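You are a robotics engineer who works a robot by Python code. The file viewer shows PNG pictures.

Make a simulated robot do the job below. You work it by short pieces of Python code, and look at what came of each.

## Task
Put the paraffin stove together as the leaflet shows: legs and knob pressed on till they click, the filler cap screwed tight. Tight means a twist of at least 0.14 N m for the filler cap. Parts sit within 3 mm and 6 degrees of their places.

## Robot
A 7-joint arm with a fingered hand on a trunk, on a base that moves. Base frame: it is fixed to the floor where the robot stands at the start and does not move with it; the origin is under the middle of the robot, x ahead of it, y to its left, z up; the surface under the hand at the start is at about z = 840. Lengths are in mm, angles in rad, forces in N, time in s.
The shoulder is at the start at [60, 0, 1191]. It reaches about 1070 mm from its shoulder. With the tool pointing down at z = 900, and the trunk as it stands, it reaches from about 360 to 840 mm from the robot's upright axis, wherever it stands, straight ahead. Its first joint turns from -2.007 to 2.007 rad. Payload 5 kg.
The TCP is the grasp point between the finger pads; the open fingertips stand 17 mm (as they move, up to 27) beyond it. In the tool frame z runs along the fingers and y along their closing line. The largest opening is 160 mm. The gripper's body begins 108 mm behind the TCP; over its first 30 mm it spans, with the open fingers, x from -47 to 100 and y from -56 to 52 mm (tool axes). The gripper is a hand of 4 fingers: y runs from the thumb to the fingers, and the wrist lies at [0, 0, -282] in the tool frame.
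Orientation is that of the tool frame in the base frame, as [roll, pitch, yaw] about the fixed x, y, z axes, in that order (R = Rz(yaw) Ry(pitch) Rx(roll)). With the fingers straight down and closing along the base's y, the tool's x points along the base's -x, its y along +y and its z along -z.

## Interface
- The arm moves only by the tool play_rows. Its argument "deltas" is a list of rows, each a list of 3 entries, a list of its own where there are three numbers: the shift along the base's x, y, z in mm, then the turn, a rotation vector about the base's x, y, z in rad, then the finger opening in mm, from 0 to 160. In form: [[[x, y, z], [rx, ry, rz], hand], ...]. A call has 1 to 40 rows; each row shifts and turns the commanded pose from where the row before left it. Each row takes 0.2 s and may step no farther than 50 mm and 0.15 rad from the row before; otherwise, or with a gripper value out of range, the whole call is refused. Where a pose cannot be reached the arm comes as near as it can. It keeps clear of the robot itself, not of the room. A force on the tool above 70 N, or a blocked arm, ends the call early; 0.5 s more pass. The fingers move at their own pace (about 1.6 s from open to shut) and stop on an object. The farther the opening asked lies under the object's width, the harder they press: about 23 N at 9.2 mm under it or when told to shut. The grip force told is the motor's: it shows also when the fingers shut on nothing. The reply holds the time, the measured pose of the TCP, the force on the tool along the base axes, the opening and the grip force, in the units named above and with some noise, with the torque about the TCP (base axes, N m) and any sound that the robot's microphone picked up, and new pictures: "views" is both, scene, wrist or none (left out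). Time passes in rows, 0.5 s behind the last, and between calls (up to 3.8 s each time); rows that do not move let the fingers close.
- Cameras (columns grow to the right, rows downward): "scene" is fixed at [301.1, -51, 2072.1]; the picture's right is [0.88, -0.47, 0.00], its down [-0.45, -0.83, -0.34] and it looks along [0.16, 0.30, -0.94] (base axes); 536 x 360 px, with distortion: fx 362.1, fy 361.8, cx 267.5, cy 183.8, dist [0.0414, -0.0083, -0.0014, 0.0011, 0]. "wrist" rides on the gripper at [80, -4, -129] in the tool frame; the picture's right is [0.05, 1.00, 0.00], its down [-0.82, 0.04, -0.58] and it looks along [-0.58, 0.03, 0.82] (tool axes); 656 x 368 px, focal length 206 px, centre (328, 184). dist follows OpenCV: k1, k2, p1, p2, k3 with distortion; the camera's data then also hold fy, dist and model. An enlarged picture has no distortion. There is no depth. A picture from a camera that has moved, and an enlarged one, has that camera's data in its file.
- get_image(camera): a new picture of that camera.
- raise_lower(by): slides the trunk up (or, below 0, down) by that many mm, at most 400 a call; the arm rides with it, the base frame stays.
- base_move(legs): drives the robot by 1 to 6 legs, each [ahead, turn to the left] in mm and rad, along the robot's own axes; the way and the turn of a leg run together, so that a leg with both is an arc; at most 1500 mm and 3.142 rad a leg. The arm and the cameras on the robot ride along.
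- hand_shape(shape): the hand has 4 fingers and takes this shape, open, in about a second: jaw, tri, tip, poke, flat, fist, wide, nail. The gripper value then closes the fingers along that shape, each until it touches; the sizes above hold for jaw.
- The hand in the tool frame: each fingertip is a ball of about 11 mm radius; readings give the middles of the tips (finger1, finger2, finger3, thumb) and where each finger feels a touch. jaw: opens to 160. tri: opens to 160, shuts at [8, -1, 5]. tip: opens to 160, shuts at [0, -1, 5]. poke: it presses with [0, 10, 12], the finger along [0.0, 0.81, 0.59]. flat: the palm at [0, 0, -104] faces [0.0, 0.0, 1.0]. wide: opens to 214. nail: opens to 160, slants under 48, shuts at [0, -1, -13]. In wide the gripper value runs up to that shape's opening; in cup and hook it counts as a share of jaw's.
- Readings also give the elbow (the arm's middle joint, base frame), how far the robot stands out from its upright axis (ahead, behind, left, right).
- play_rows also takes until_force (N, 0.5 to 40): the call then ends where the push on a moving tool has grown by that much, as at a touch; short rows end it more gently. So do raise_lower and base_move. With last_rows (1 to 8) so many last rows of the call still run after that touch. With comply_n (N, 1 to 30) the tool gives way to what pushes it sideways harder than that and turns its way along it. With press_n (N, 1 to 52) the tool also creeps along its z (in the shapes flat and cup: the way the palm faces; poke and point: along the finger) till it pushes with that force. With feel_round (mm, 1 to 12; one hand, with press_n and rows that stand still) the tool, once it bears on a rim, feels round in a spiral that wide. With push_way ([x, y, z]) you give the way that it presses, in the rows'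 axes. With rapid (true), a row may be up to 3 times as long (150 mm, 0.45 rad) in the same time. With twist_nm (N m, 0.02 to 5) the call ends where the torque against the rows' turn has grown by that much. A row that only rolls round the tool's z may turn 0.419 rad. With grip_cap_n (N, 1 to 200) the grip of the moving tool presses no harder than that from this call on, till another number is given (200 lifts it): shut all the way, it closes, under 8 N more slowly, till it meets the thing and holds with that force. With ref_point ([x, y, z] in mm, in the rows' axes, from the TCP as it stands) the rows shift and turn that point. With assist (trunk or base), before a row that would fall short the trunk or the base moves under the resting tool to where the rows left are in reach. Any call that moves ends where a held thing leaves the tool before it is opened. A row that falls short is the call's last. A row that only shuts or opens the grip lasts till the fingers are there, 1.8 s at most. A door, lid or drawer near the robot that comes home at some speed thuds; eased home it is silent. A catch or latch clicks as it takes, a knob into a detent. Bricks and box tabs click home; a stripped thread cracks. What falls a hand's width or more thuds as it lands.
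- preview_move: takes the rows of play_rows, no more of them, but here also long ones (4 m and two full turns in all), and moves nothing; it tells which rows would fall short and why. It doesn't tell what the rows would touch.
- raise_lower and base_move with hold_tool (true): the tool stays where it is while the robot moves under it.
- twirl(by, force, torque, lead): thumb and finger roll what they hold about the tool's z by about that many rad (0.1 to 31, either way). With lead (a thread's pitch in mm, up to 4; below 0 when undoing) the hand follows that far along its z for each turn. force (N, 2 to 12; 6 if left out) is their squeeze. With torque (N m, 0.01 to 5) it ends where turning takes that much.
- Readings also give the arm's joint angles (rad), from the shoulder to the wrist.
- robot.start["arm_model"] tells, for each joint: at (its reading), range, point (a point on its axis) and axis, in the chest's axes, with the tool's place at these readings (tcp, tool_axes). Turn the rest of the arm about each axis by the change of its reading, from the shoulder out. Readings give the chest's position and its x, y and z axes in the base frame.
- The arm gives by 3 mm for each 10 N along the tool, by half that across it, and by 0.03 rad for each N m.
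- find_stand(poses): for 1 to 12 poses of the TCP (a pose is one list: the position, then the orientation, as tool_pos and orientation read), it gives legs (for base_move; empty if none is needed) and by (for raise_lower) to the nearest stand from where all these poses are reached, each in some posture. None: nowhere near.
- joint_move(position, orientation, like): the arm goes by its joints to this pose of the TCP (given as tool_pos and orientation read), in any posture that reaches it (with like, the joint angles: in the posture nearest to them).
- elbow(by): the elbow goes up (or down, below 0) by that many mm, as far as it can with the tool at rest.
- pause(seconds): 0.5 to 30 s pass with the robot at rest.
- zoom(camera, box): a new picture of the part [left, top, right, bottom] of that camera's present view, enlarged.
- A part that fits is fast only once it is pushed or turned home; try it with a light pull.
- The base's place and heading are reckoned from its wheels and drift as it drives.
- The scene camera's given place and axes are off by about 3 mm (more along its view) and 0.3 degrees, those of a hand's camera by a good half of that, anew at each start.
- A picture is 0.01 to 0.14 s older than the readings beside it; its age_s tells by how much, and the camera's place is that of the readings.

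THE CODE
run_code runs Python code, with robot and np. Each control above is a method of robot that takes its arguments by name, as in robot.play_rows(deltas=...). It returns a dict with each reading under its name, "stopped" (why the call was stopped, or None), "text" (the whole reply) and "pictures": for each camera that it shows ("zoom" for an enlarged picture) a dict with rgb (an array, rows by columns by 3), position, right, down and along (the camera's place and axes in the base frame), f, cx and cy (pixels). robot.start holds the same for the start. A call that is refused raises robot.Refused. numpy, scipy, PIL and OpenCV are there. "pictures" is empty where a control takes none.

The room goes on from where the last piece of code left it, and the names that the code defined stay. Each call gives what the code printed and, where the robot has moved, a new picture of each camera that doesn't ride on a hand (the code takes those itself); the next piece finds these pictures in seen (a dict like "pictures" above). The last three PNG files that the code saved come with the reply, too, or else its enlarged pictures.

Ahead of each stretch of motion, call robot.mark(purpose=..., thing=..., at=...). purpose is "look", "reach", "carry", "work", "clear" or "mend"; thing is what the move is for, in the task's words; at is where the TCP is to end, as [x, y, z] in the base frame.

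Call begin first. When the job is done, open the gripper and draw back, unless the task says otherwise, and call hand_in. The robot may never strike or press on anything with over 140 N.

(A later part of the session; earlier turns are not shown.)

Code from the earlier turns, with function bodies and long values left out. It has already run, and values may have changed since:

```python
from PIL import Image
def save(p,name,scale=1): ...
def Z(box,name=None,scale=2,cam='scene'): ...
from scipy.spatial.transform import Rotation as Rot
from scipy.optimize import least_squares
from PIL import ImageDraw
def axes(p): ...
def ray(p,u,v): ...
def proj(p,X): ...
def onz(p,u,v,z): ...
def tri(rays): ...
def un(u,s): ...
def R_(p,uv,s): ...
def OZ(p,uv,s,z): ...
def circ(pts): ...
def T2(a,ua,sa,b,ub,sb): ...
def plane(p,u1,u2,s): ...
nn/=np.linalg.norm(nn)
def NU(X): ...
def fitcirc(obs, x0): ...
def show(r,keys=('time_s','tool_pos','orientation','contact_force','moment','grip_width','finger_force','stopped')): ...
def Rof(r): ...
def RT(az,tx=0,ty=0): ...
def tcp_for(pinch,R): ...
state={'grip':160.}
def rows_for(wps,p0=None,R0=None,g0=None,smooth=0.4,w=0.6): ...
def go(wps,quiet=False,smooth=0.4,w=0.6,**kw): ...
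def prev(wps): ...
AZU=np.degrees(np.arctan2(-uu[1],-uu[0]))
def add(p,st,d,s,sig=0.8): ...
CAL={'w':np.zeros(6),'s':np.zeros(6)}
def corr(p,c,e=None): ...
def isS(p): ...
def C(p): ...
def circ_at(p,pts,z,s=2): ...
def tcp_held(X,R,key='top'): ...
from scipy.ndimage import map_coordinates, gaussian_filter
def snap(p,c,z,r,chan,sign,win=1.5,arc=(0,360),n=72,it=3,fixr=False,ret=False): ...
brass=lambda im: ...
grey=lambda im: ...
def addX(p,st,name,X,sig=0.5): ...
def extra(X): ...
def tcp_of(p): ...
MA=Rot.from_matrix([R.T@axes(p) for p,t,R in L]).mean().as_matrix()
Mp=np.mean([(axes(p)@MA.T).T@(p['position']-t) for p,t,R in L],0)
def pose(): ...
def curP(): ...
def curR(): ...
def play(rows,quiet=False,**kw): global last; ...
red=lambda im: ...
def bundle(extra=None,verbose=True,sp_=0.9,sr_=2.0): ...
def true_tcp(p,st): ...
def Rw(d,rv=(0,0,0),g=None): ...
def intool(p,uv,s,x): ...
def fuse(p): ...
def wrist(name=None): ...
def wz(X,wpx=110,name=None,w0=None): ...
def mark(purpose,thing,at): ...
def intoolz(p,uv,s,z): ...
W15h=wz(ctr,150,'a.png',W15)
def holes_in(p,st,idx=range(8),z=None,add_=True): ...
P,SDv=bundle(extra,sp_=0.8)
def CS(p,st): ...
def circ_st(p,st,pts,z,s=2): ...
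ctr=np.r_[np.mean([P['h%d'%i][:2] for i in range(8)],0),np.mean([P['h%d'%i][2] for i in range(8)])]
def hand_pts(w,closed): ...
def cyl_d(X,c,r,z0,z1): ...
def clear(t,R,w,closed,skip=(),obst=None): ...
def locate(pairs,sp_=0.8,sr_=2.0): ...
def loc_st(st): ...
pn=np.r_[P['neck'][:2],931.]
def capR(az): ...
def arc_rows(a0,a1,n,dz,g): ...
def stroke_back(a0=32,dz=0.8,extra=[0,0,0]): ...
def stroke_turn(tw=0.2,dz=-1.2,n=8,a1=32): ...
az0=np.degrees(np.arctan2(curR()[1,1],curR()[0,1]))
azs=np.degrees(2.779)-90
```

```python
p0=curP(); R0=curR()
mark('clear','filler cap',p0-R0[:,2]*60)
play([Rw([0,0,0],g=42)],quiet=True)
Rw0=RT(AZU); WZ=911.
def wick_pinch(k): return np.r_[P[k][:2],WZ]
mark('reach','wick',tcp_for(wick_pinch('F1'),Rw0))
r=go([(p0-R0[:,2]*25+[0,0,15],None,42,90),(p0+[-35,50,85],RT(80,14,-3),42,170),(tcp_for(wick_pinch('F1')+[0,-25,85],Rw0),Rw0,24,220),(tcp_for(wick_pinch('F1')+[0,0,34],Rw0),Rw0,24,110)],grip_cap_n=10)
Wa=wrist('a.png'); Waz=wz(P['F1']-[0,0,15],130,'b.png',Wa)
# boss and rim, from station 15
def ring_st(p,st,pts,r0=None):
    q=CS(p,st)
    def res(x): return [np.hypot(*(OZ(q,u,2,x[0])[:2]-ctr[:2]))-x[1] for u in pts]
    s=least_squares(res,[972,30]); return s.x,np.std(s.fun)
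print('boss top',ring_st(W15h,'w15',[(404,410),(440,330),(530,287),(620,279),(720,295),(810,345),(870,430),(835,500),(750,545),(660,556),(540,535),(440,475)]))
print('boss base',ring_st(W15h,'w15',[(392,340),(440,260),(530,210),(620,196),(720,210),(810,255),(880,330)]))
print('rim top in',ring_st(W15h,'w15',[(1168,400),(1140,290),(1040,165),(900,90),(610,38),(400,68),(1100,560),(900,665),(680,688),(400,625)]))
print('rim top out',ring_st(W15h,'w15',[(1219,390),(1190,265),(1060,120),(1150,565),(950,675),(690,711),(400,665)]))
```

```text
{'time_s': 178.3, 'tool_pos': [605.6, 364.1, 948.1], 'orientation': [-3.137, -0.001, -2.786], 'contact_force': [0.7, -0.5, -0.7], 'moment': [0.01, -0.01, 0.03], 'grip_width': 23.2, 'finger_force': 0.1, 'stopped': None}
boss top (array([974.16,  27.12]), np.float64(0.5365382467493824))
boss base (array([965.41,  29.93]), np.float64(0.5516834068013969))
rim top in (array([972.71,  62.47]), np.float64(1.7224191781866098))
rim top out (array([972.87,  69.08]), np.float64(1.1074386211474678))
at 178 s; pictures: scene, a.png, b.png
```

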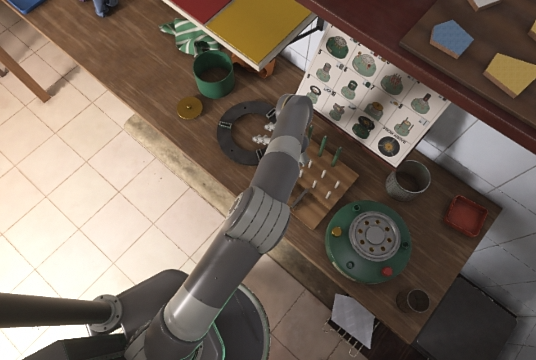

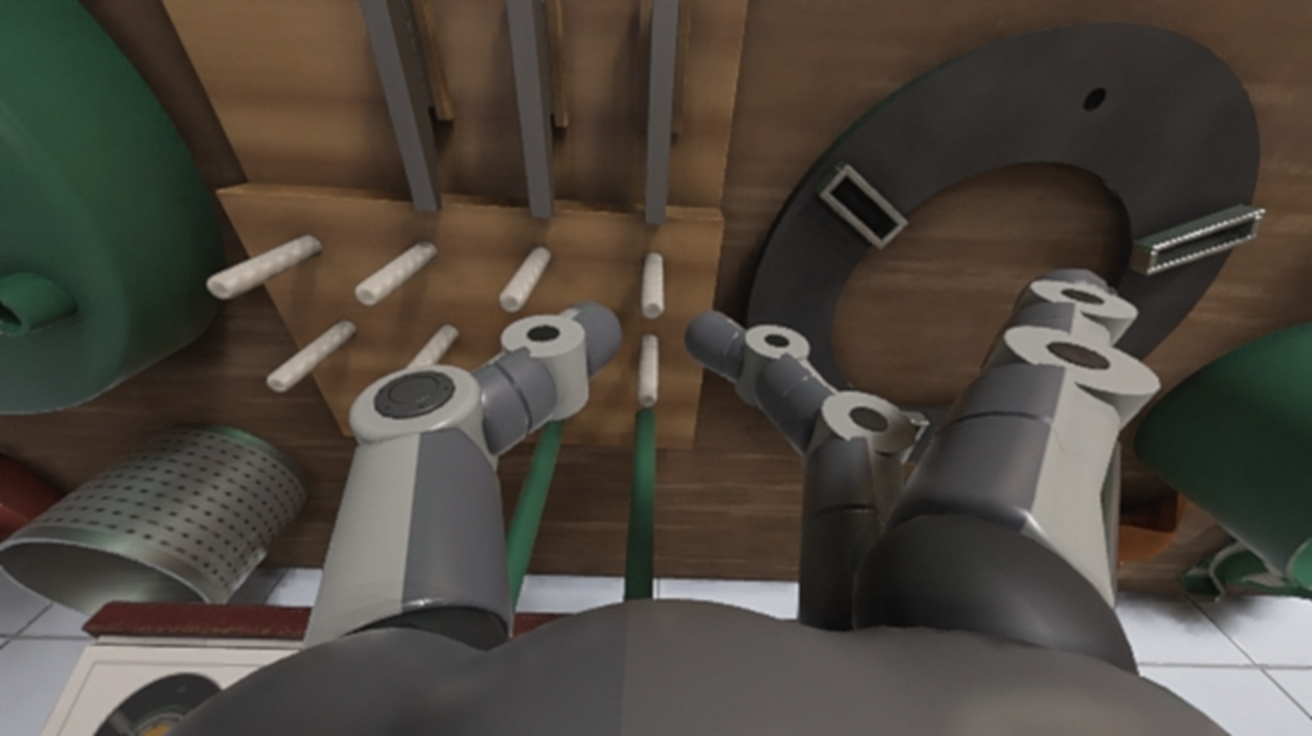

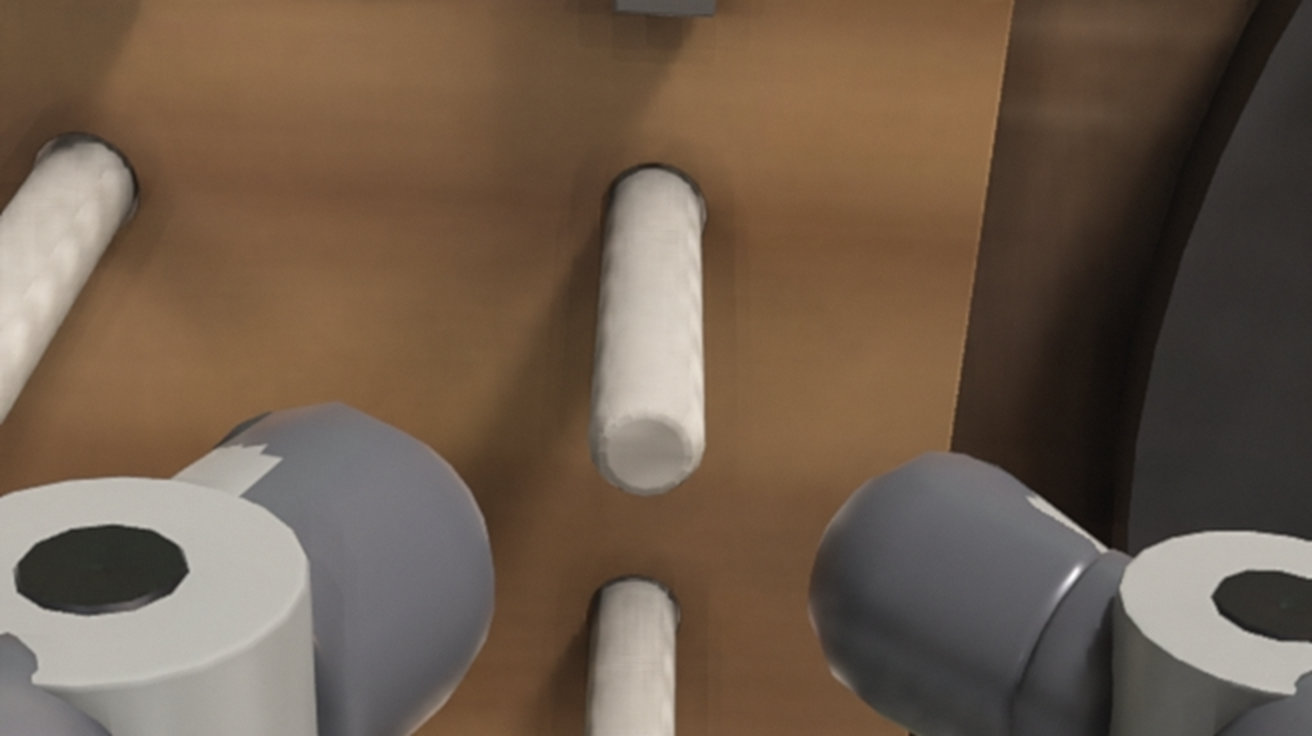

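```python
from scipy.spatial import ConvexHull
def rev_pts(A,ax,prof,n=48):
    """solid of revolution: A top centre, ax unit vector down the part, prof [(s,r)]"""
    e1=np.cross(ax,[1,0,0.]) if abs(ax[0])<0.9 else np.cross(ax,[0,1,0.]); e1/=np.linalg.norm(e1); e2=np.cross(ax,e1)
    a=np.linspace(0,2*np.pi,n,endpoint=False); c=np.outer(np.cos(a),e1)+np.outer(np.sin(a),e2)
    return np.concatenate([A+ax*s+r*c for s,r in prof])
def hull_eq(uv):
    h=ConvexHull(uv); return uv[h.vertices],h.equations
def sil_fit(q,model,x0,prior,keep=None,wins=(9,5,3),name=None,sig=0.5,chan=None,sign=0):
    im=q['rgb'].astype(float); im=im if chan is None else chan(im)[...,None]
    im=gaussian_filter(im,(0.8,0.8,0)); Hh,Ww=im.shape[:2]; x=np.array(x0,float)
    for win in wins:
        V,_=hull_eq(proj(q,model(x))); V2=np.r_[V,V[:1]]; seg=np.diff(V2,axis=0); Ls=np.linalg.norm(seg,axis=1); cum=np.r_[0,np.cumsum(Ls)]
        E=[];Wt=[]; s=np.arange(-win,win+.01,0.25); cen=V.mean(0)
        for d in np.arange(0,cum[-1],2.0):
            i=min(np.searchsorted(cum,d,'right')-1,len(seg)-1); t_=seg[i]/Ls[i]; p_=V2[i]+t_*(d-cum[i]); n_=np.array([t_[1],-t_[0]])
            if n_@(p_-cen)<0: n_=-n_
            if keep is not None and not keep(p_): continue
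            uv=p_+np.outer(s,n_)
            if uv.min()<1 or uv[:,0].max()>Ww-2 or uv[:,1].max()>Hh-2: continue
            pr=np.array([map_coordinates(im[...,c],[uv[:,1],uv[:,0]],order=1) for c in range(im.shape[2])]); g=np.gradient(pr,axis=1)
            g=np.linalg.norm(g,axis=0) if not sign else g[0]*sign
            g=np.convolve(g,np.ones(5)/5,'same')*np.exp(-0.5*(s/(1.2*win))**2); j=np.argmax(g)
            if 2<j<len(s)-3: E.append(uv[j]);Wt.append(g[j])
        E=np.array(E);Wt=np.array(Wt); E=E[Wt>0.2*np.median(Wt)]
        def res(y):
            _,eq=hull_eq(proj(q,model(y))); return np.r_[(E@eq[:,:2].T+eq[:,2]).max(1)/sig*0.35,prior(y)]
        so=least_squares(res,x,loss='cauchy',f_scale=0.6,diff_step=None,x_scale=1.0); x=so.x
    med=float(np.median(abs(so.fun[:len(E)]))*sig/0.35)
    if name:
        I=Image.fromarray(q['rgb']).resize((Ww*2,Hh*2),Image.LANCZOS); D=ImageDraw.Draw(I); V,_=hull_eq(proj(q,model(x)))
        D.line([tuple(v*2+.5) for v in np.r_[V,V[:1]]],fill=(255,0,0))
        for e in E: D.point(tuple(e*2+.5),fill=(0,255,255))
        I.save(name)
    return x,med,len(E)
WR=4.7
def wprof(L,r=WR,cb=True): return [(0,r-1.3),(0.5,r-0.55),(1.6,r)]+([(L-1.6,r),(L-0.5,r-0.55),(L,r-1.3)] if cb else [(L,r)])
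def wick_stand(p,k,name=None):
    X0=P[k]; zt=921.
    def model(x):
        A=np.array([x[0],x[1],zt]); B=np.array([x[2],x[3],865.3]); L=np.linalg.norm(B-A); return rev_pts(A,(B-A)/L,wprof(L,x[4],False))
    x,med,n=sil_fit(C(p),model,[X0[0],X0[1],X0[0],X0[1],WR],lambda x:np.r_[(x[:2]-X0[:2])/4,(x[2:4]-X0[:2])/4,(x[4]-WR)/0.3],wins=(14,7,3),name=name,chan=lambda im:im[...,2],sign=-1)
    return x,med,n
print(wick_stand(Waz,'F1','a.png'),P['F1'],OZ(C(Waz),(646,454),2,921),curP())
```

```text
(array([605.6 , 363.95, 605.95, 363.99,   4.59]), 0.2810344897044956, 183) [605.34 364.24 920.54] [606.2  363.79 921.  ] [605.83 363.98 948.74]
at 178 s; pictures: a.png
```

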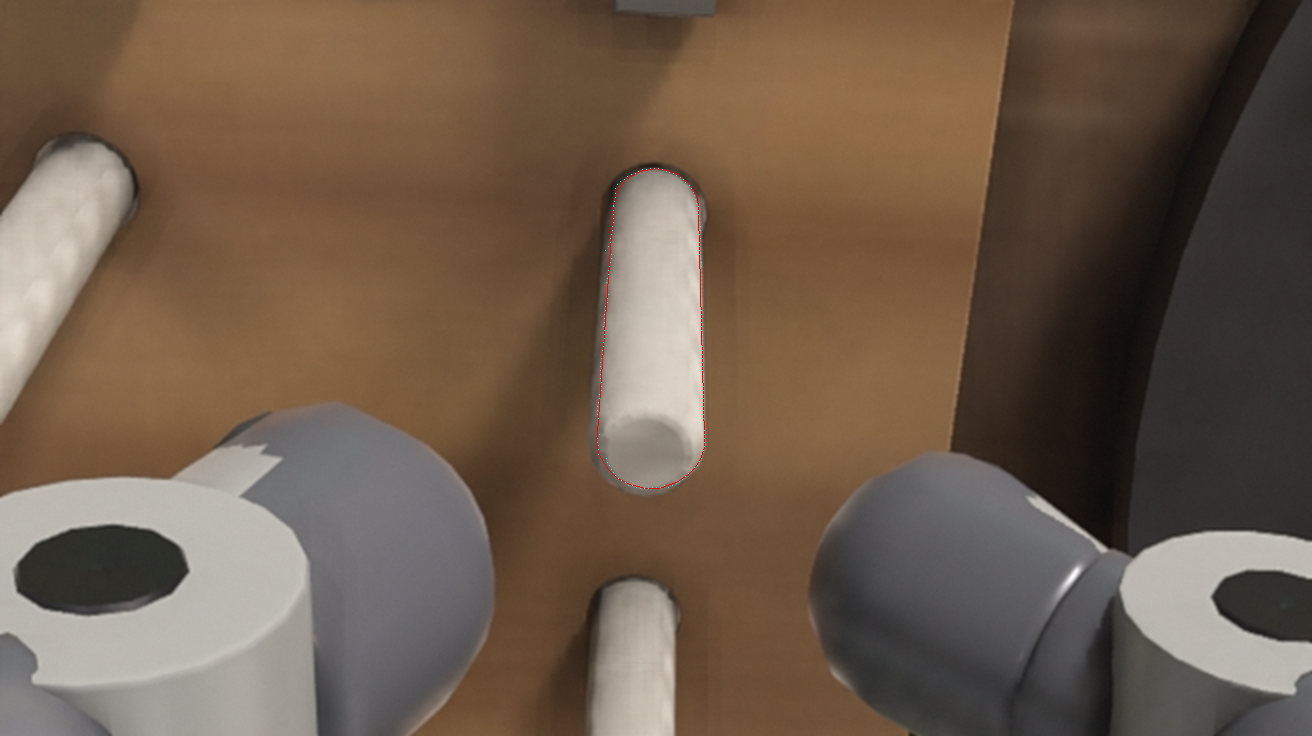

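```python
WR=5.0
def wprof(L,r=WR,cb=True): return [(0,r-1.4),(0.5,r-0.6),(1.6,r)]+([(L-1.6,r),(L-0.5,r-0.6),(L,r-1.4)] if cb else [(L,r)])
def wick_stand(p,k,name=None):
    X0=P[k]; zt=921.
    def model(x):
        A=np.array([x[0],x[1],zt]); B=np.array([x[2],x[3],865.3]); L=np.linalg.norm(B-A); return rev_pts(A,(B-A)/L,wprof(L,x[4],False))
    vb=proj(C(p),np.r_[X0[:2],872.])[0][1]
    return sil_fit(C(p),model,[X0[0],X0[1],X0[0],X0[1],WR],lambda x:np.r_[(x[:2]-X0[:2])/4,(x[2:4]-x[:2])/1.0,(x[4]-WR)/0.3],wins=(14,7,3),name=name,chan=brass,sign=1,keep=lambda uv:uv[1]>vb)
x,med,n=wick_stand(Waz,'F1','a.png'); print(x,med,n)
pw=np.r_[x[:2]+0.18*(x[2:4]-x[:2]),WZ]
r=go([(tcp_for(pw,Rw0),Rw0,None,60)],until_force=3)
r=play([Rw([0,0,0],g=0),Rw([0,0,0],g=0)]); print(r['fingertips'])
Wb=wrist(); Wbz=wz(P['F1']-[0,0,25],130,'b.png',Wb); print(curP())
```

```text
[605.91 363.66 605.71 363.61   5.04] 0.010012046360145632 150
{'time_s': 180.1, 'tool_pos': [607.0, 362.0, 917.2], 'orientation': [3.135, -0.001, -2.785], 'contact_force': [0.9, 0.0, -0.4], 'moment': [0.0, 0.0, 0.02], 'grip_width': 23.2, 'finger_force': 0.0, 'stopped': None}
{'time_s': 181.8, 'tool_pos': [605.4, 363.4, 917.8], 'orientation': [3.133, -0.001, -2.785], 'contact_force': [0.0, 0.0, -0.9], 'moment': [-0.03, -0.02, -0.01], 'grip_width': 6.5, 'finger_force': 9.9, 'stopped': None}
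   mean force: [0.01, 0.0, 0.29] | touch: [-, [-0.9, 5.6, 5.8], -, [0.0, -3.9, 3.9]]
[[30.0, 108.0, -3.5], [0.2, 14.3, 5.9], [-30.1, 108.4, -3.1], [0.3, -13.9, 4.5]]
[605.77 362.32 917.59]
at 182 s; pictures: scene, a.png, b.png
```

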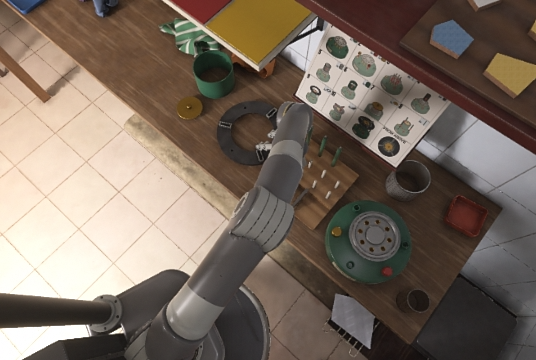

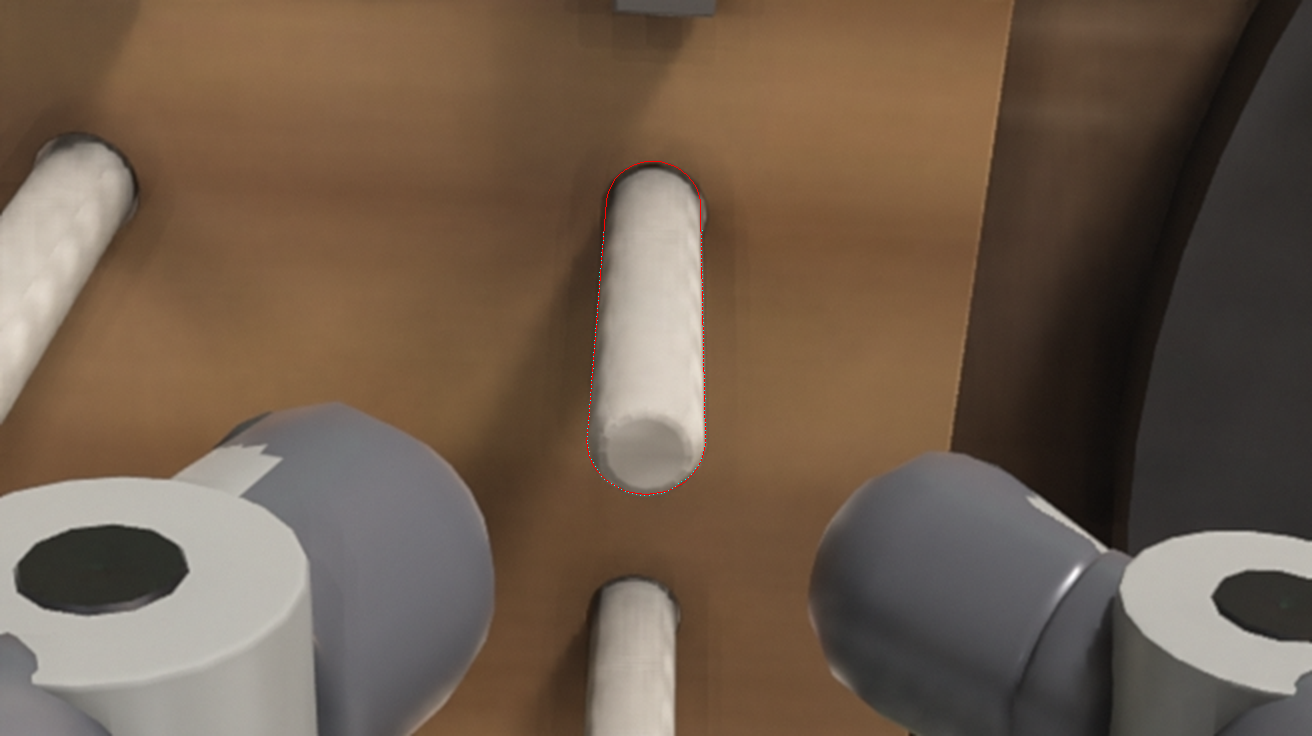

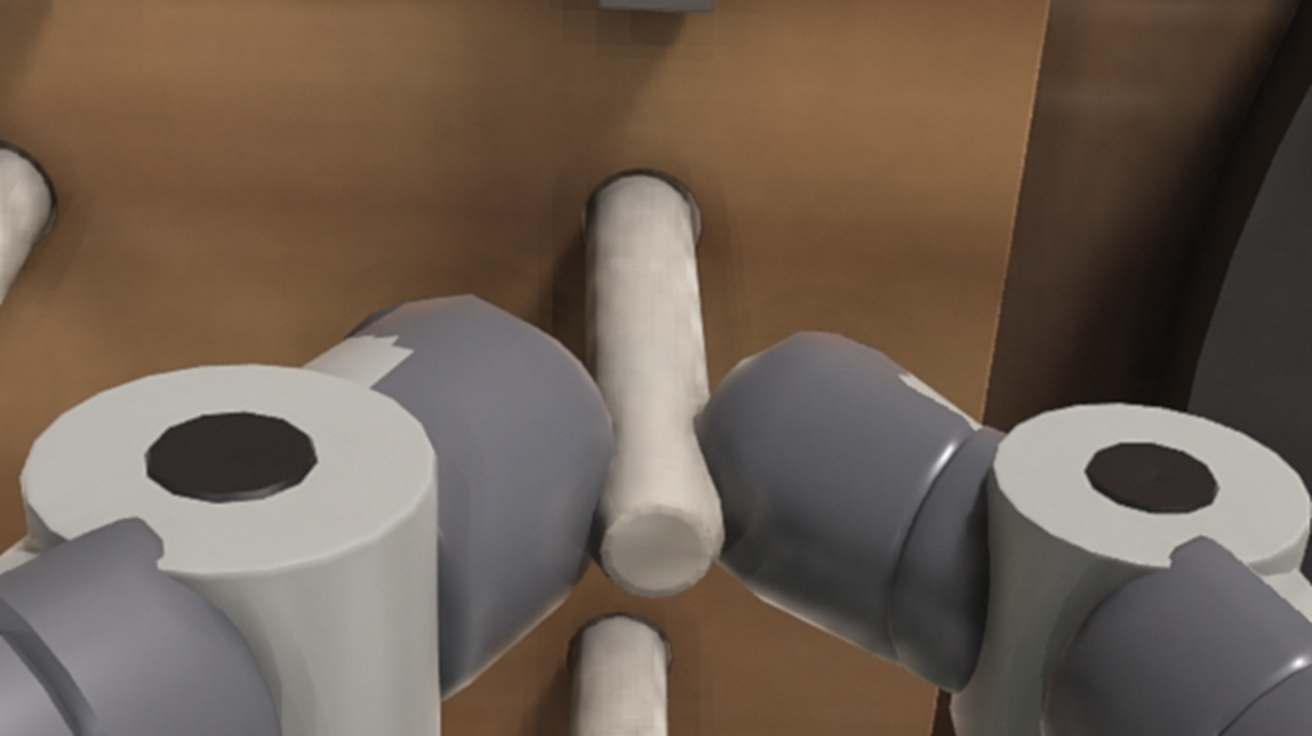

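```python
def carry_wick(hk,Rw_=None):
    Rw_=Rw0 if Rw_ is None else Rw_
    p0=curP(); h=P[hk]; tgt=np.r_[h[:2],1053.5]
    mark('carry','wick',np.r_[h[:2],1003])
    d=tgt-p0; d[2]=0; dn=d/np.linalg.norm(d)
    return go([(p0+[0,0,26],None,None,70),(p0+[0,0,95],None,None,170),(np.r_[(p0+0.25*d)[:2]-20*nn[:2],1062],Rw_,None,220),(np.r_[(tgt-40*dn)[:2],1070],Rw_,None,220),(tgt,Rw_,None,90)],quiet=True)
r=carry_wick('h2'); show(r)
Wc=wrist('a.png'); Wcz=wz(curP()+[0,0,-42],120,'b.png',Wc); Wch=wz(ctr,170,'c.png',Wc)
```

```text
{'time_s': 185.7, 'tool_pos': [746.6, 0.1, 1053.1], 'orientation': [-3.133, 0.0, -2.786], 'contact_force': [-0.6, 0.7, -0.4], 'moment': [-0.02, 0.0, 0.01], 'grip_width': 6.4, 'finger_force': 10.3, 'stopped': None}
   touch: [-, [-0.6, 6.0, 4.8], -, [-1.0, -3.8, 4.1]]
at 186 s; pictures: scene, a.png, b.png, c.png
```

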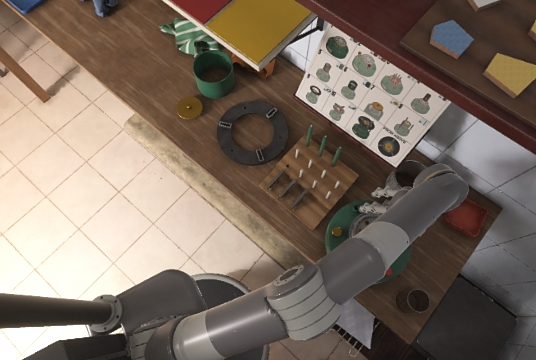

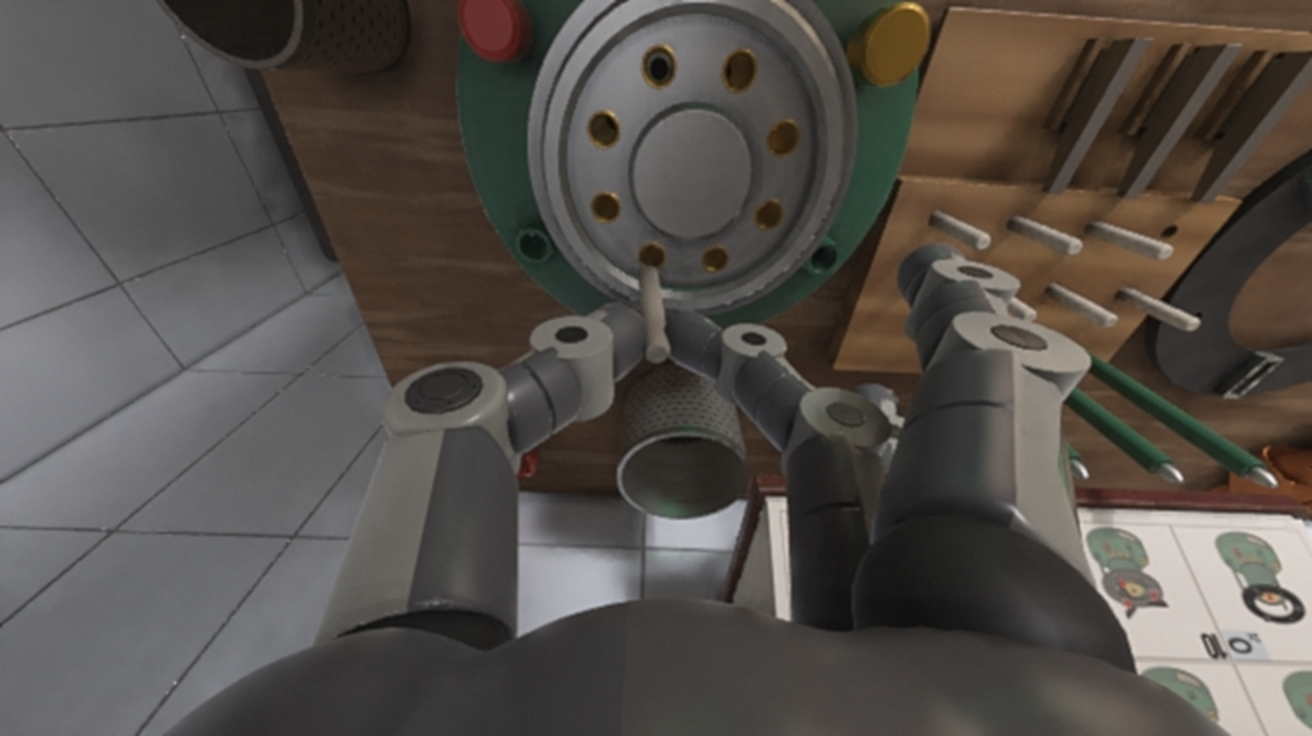

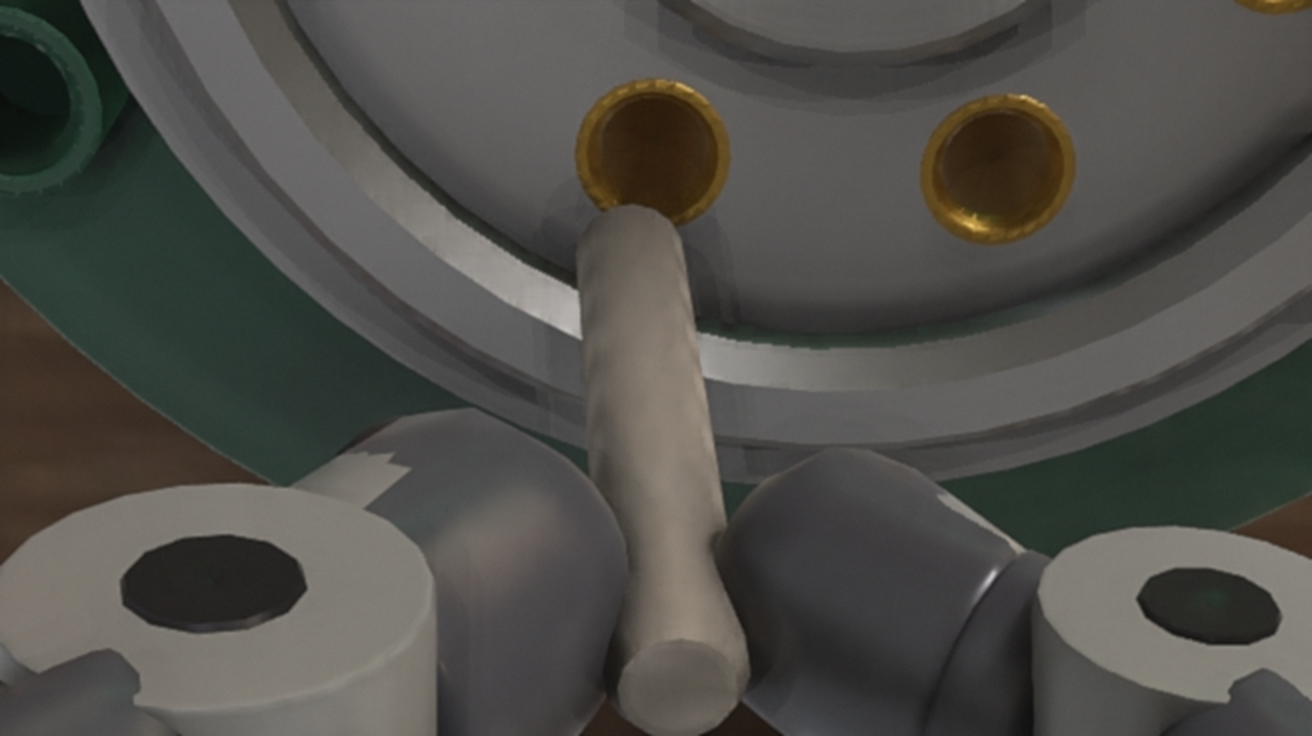

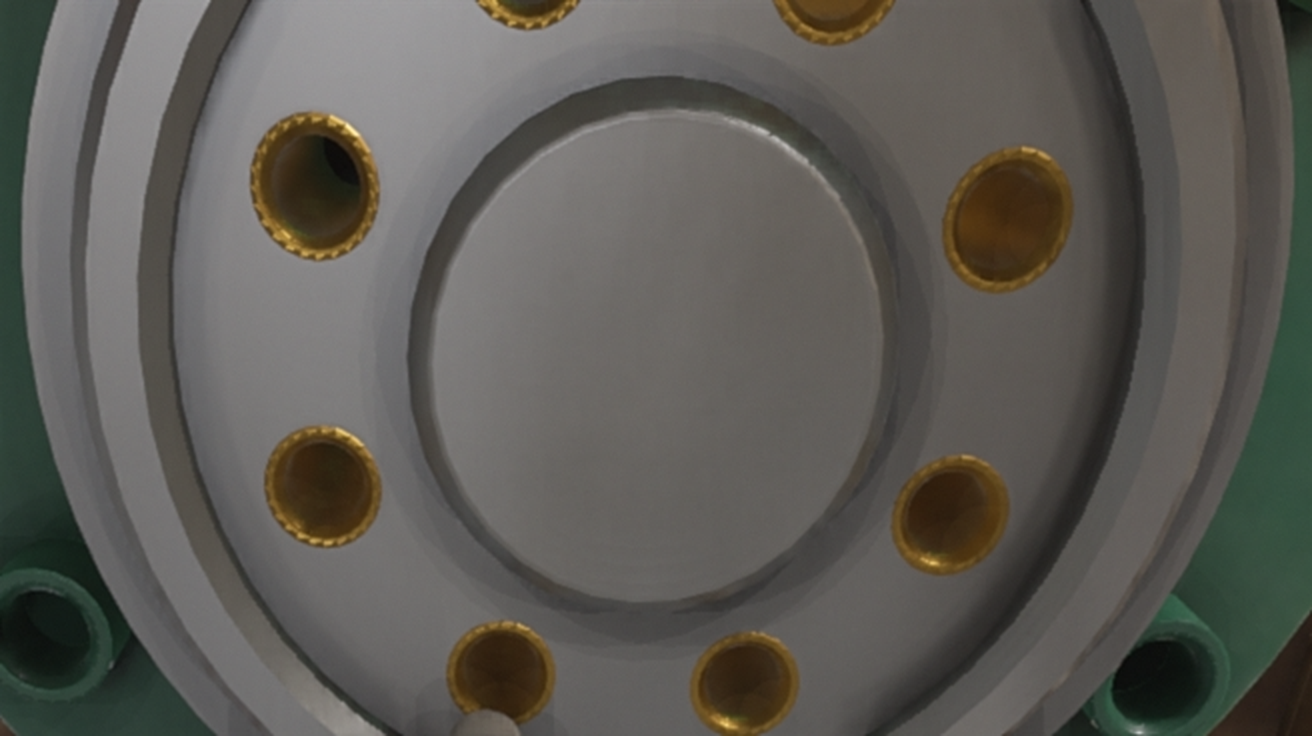

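```python
def feat(im):
    s=im.sum(2)+30; return np.dstack([0.5*np.log(s),9*(im[...,0]-im[...,2])/s,9*(im[...,1]-(im[...,0]+im[...,2])/2)/s])
def toolcam(p):
    """picture with its camera expressed in the tool frame"""
    q=dict(p); A=MA@Rot.from_rotvec(CAL['w'][3:]*1e-3).as_matrix(); q['position']=Mp+MA@CAL['w'][:3]; q['right'],q['down'],q['along']=A.T; return q
def featpic(q):
    q=dict(q); q['orig']=q['rgb']; return q
_sil=sil_fit
def sil_fit(q,model,x0,prior,keep=None,wins=(9,5,3),name=None,sig=0.5,chan=None,sign=0):
    im=q['rgb'].astype(float); im=feat(im) if chan is None else chan(im)[...,None]
    im=gaussian_filter(im,(0.8,0.8,0)); Hh,Ww=im.shape[:2]; x=np.array(x0,float)
    for win in wins:
        V,_=hull_eq(proj(q,model(x))); V2=np.r_[V,V[:1]]; seg=np.diff(V2,axis=0); Ls=np.linalg.norm(seg,axis=1); cum=np.r_[0,np.cumsum(Ls)]
        E=[];Wt=[]; s=np.arange(-win,win+.01,0.25); cen=V.mean(0)
        for d in np.arange(0,cum[-1],1.5):
            i=min(np.searchsorted(cum,d,'right')-1,len(seg)-1); t_=seg[i]/Ls[i]; p_=V2[i]+t_*(d-cum[i]); n_=np.array([t_[1],-t_[0]])
            if n_@(p_-cen)<0: n_=-n_
            if keep is not None and not keep(p_): continue
            uv=p_+np.outer(s,n_)
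            if uv.min()<1 or uv[:,0].max()>Ww-2 or uv[:,1].max()>Hh-2: continue
            pr=np.array([map_coordinates(im[...,c],[uv[:,1],uv[:,0]],order=1) for c in range(im.shape[2])]); g=np.gradient(pr,axis=1)
            g=np.linalg.norm(g,axis=0) if not sign else g[0]*sign
            g=np.convolve(g,np.ones(5)/5,'same')*np.exp(-0.5*(s/(1.0*win))**2); j=np.argmax(g)
            if 2<j<len(s)-3: E.append(uv[j]);Wt.append(g[j])
        E=np.array(E);Wt=np.array(Wt); E=E[Wt>0.2*np.median(Wt)]
        def res(y):
            _,eq=hull_eq(proj(q,model(y))); return np.r_[(E@eq[:,:2].T+eq[:,2]).max(1)/sig*0.35,prior(y)]
        def loss(z):
            n=len(E); f=(0.25*win)**2*0.5; t=1+z[:n]/f
            return np.array([np.r_[f*np.log(t),z[n:]],np.r_[1/t,np.ones(len(z)-n)],np.r_[-1/(f*t*t),np.zeros(len(z)-n)]])
        so=least_squares(res,x,loss=loss); x=so.x
    med=float(np.median(abs(so.fun[:len(E)]))*sig/0.35)
    if name:
        I=Image.fromarray(q['rgb']).resize((Ww*2,Hh*2),Image.LANCZOS); D=ImageDraw.Draw(I); V,_=hull_eq(proj(q,model(x)))
        D.line([tuple(v*2+.5) for v in np.r_[V,V[:1]]],fill=(255,0,0))
        for e in E: D.point(tuple(e*2+.5),fill=(0,255,255))
        I.save(name)
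    return x,med,len(E)
def to_tool(p,X): return p['R'].T@(np.array(X)-p['tcp'])
q=toolcam(Wbz); zt=to_tool(Wbz,np.r_[Wbz['tcp'][:2],921])[2]; zb=zt+55.7; print(zt)
def model(x):
    A=np.array([x[0],x[1],zt]); B=np.array([x[2],x[3],zb]); L=np.linalg.norm(B-A); return rev_pts(A,(B-A)/L,wprof(L,WR,False))
print(sil_fit(q,model,[0,1,0,-1],lambda x:x/5,keep=lambda uv:(uv[1]<185 or uv[1]>278),wins=(12,6,3),name='a.png'), to_tool(Wbz,[605.9,363.7,865.3]))
out=holes_in(Wch,'wc',[0,1,3,4,7]); Wch2=wz(ctr-40*nn,170,None,Wc); holes_in(Wch2,'wc',[5,6]); loc_st('wc')
```

```text
-3.4069966009610875
(array([-1.56,  1.82, -0.82,  0.04]), 0.3765251749728691, 203) [-0.63  0.84 52.3 ]
0 [-0.36 -1.23] 7.66 0.04 72 True
1 [-0.37 -1.3 ] 7.66 0.04 59 True
3 [-0.5 -1.4] 7.61 0.05 72 True
4 [-0.43 -1.37] 7.6 0.04 72 True
7 [-0.46 -1.17] 7.66 0.04 72 True
5 [-0.52 -1.3 ] 7.61 0.05 72 True
6 [-0.55 -1.18] 7.67 0.03 72 True
wc 7 [ 0.35  1.05 -0.4   1.08 -0.77  1.12] [0.39 0.41 0.24 1.85 1.76 0.92]
at 186 s; pictures: a.png
```

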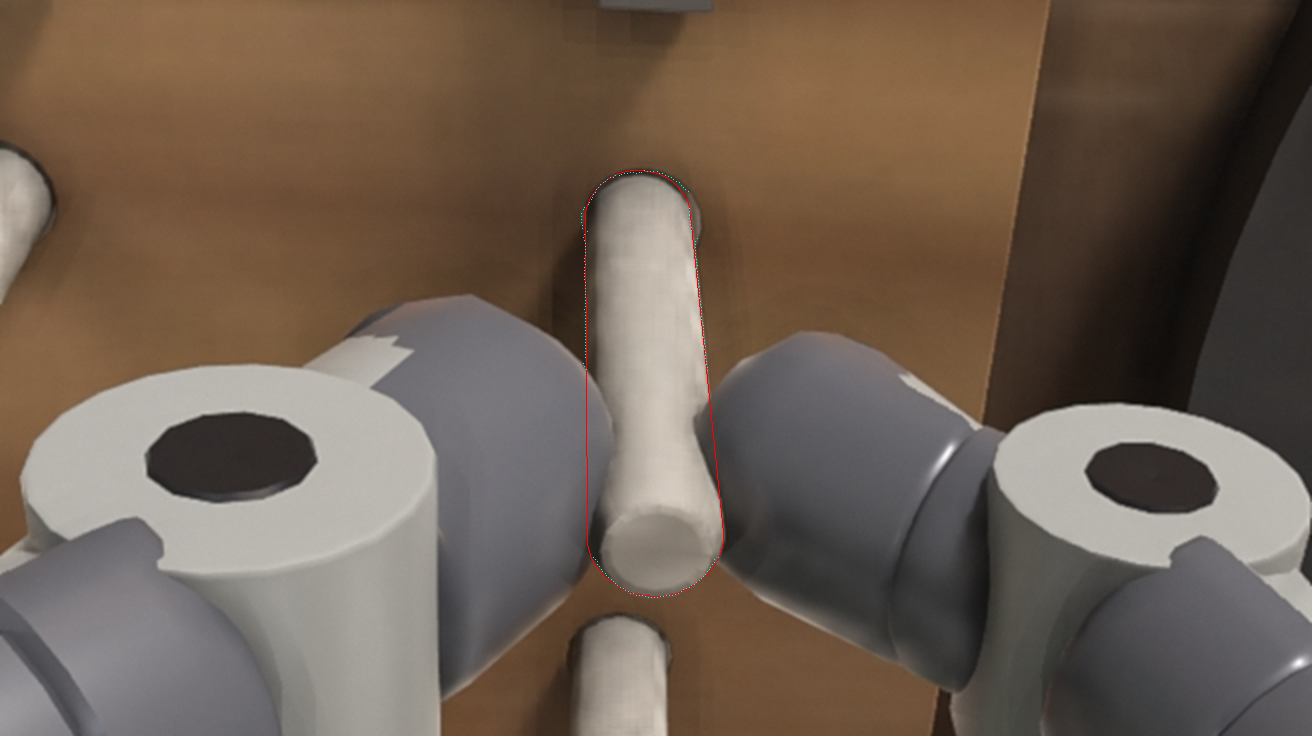

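```python
q=toolcam(Wcz)
def wprofB(L,ts=4.0,tr=3.0): return [(0,WR-1.4),(0.5,WR-0.6),(1.6,WR),(L-ts,WR),(L,tr)]
def model(x):
    A=x[:3]; ax=np.array([x[3]/70,x[4]/70,1]); ax/=np.linalg.norm(ax); return rev_pts(A,ax,wprofB(x[5],x[6],x[7]))
x,med,n=sil_fit(q,model,[-1.1,1.8,-4.1,0,-2.2,75,4,3],lambda x:np.r_[(x[2]+4.1)/0.1,x[3]/0.3,(x[6]-4)/1,(x[7]-3)/1],keep=lambda uv:(uv[1]<235 or uv[1]>345),wins=(14,7,3),name='a.png'); print(x,med,n)
```

```text
[-1.22  2.03 -4.11  0.1  -4.2  76.93  4.    3.  ] 0.25024912286934864 234
at 186 s; pictures: a.png
```

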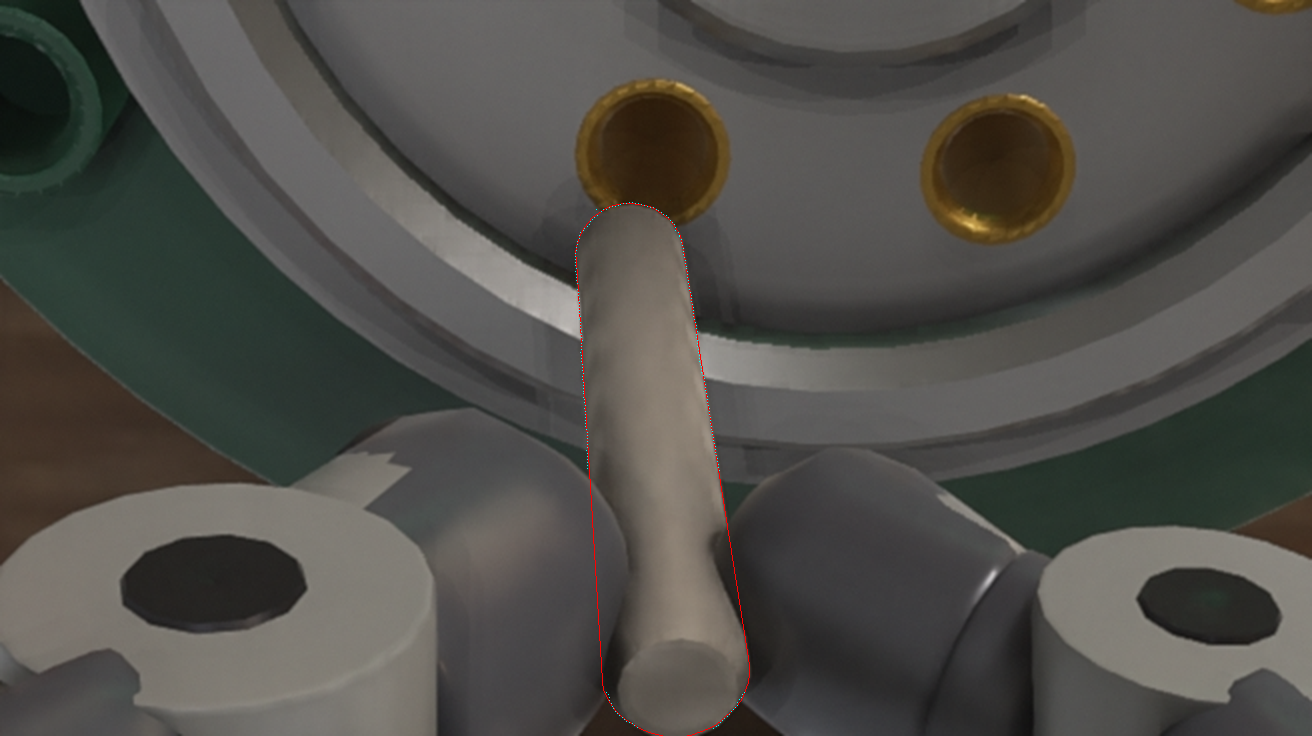

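```python
def align(R,a_t):
    a=R@a_t; v=np.cross(a,[0,0,-1.]); s=np.linalg.norm(v); return Rot.from_rotvec(v/s*np.arcsin(s)).as_matrix()@R if s>1e-9 else R
def insert_wick(t,R,top,ax,L,hk,zend=1000.):
    b=top+ax*L; R2=align(R,ax); h=P[hk]
    t1=h+[0,0,4]-R2@b; print('tip now',t+R@b-h,'tcp',t1)
    state['pose']=(t,R); mark('carry','wick',np.r_[t1[:2],zend])
    return go([(t1,R2,None,35),(np.r_[t1[:2],zend],R2,None,35)],smooth=0.2,until_force=3)
t,R=true_tcp(Wc,'wc'); ax=np.array([0.5/70,x[4]/70,1]); ax/=np.linalg.norm(ax)
r=insert_wick(t,R,x[:3],ax,76.,'h2')
Wd=wrist('a.png'); Wdz=wz(P['h2']+[0,0,15],130,'b.png',Wd)
```

```text
tip now [ 2.49 -0.98 16.34] tcp [ 745.78   -2.53 1040.49]
{'time_s': 188.3, 'tool_pos': [744.4, -4.1, 999.6], 'orientation': [3.078, 0.005, -2.784], 'contact_force': [-0.2, 1.5, -0.7], 'moment': [0.04, -0.01, -0.04], 'grip_width': 6.4, 'finger_force': 9.5, 'stopped': None}
   touch: [-, [-0.8, 6.4, 6.0], -, [-1.7, -4.0, 3.6]]
at 188 s; pictures: scene, a.png, b.png
```

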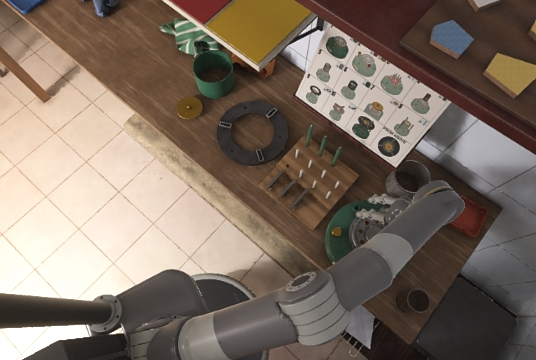

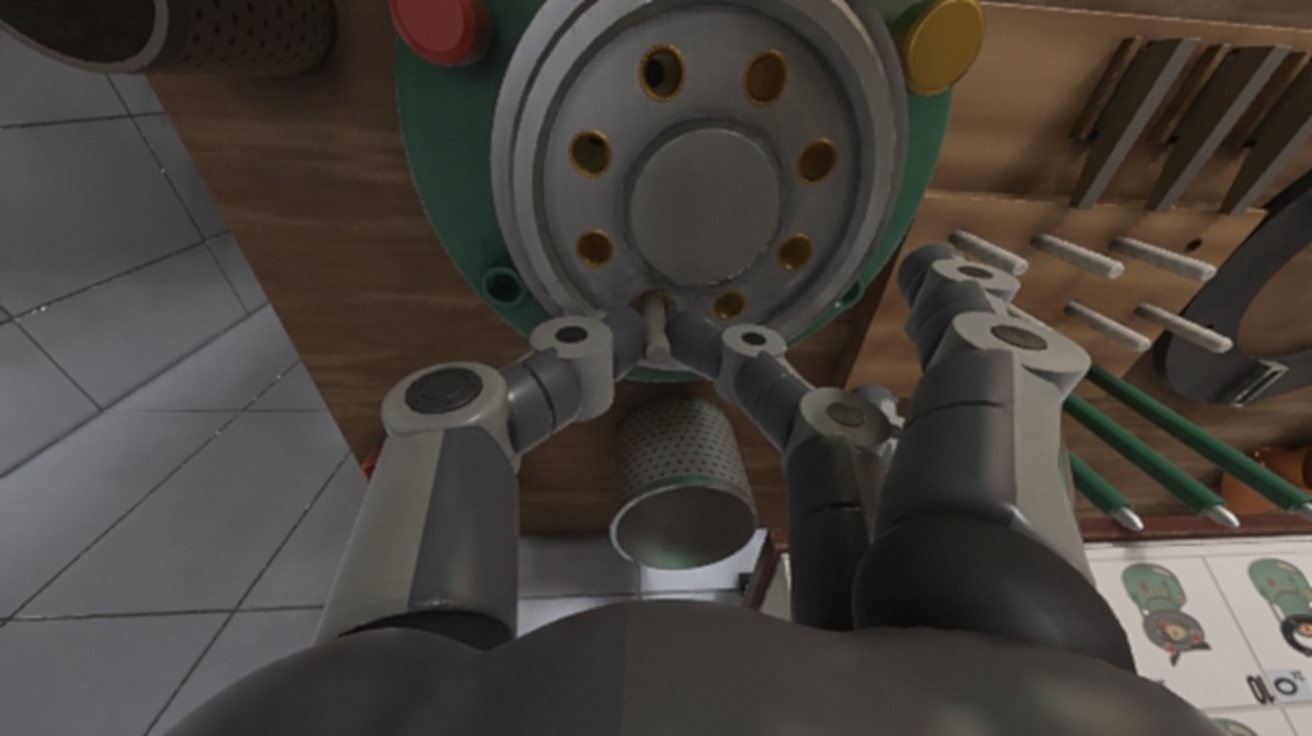

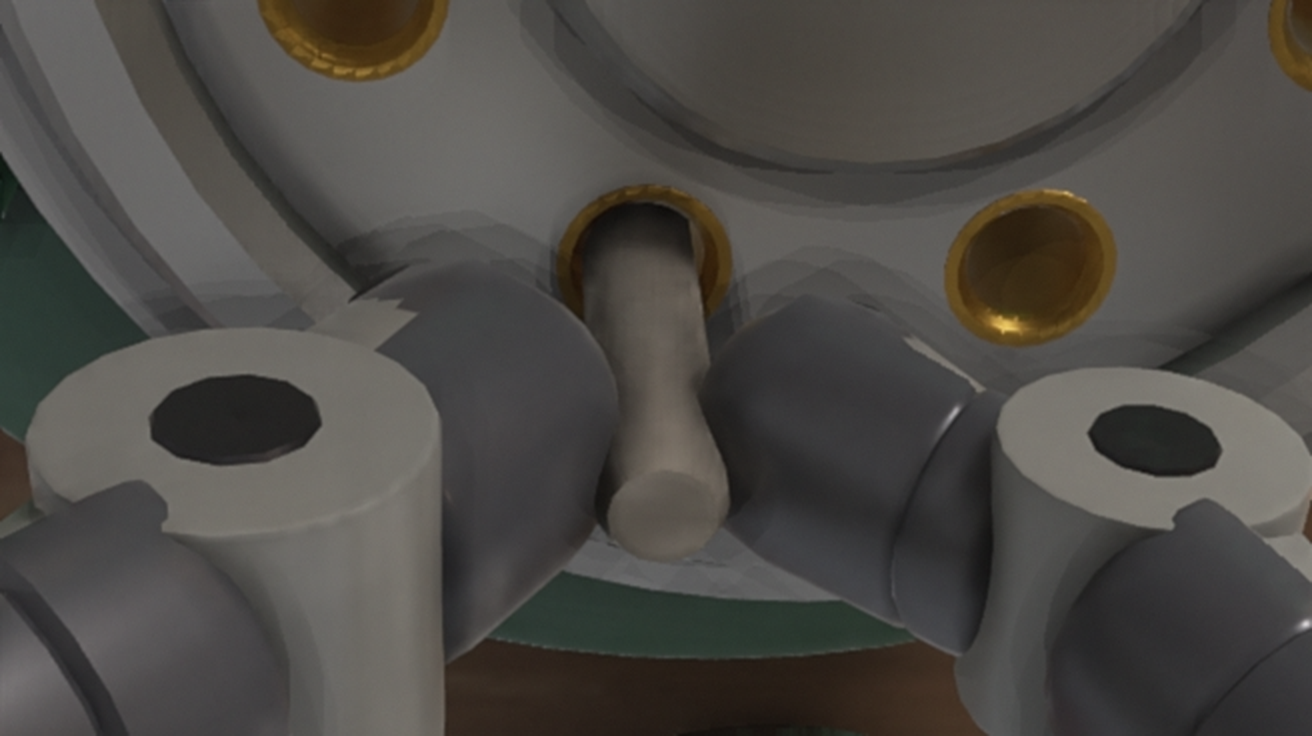

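```python
mark('clear','wick',curP())
r=play([Rw([0,0,0],g=24),Rw([0,0,0],g=24)])
Wd=wrist(); Wdz=wz(P['h2']+[0,0,8],130,'b.png',Wd)
```

```text
{'time_s': 189.6, 'tool_pos': [744.4, -4.1, 999.8], 'orientation': [3.078, 0.005, -2.784], 'contact_force': [0.8, 0.1, -0.4], 'moment': [0.02, -0.01, 0.03], 'grip_width': 23.0, 'finger_force': 0.1, 'stopped': None}
   mean force: [0.25, 0.19, -0.17]
at 190 s; pictures: scene, b.png
```

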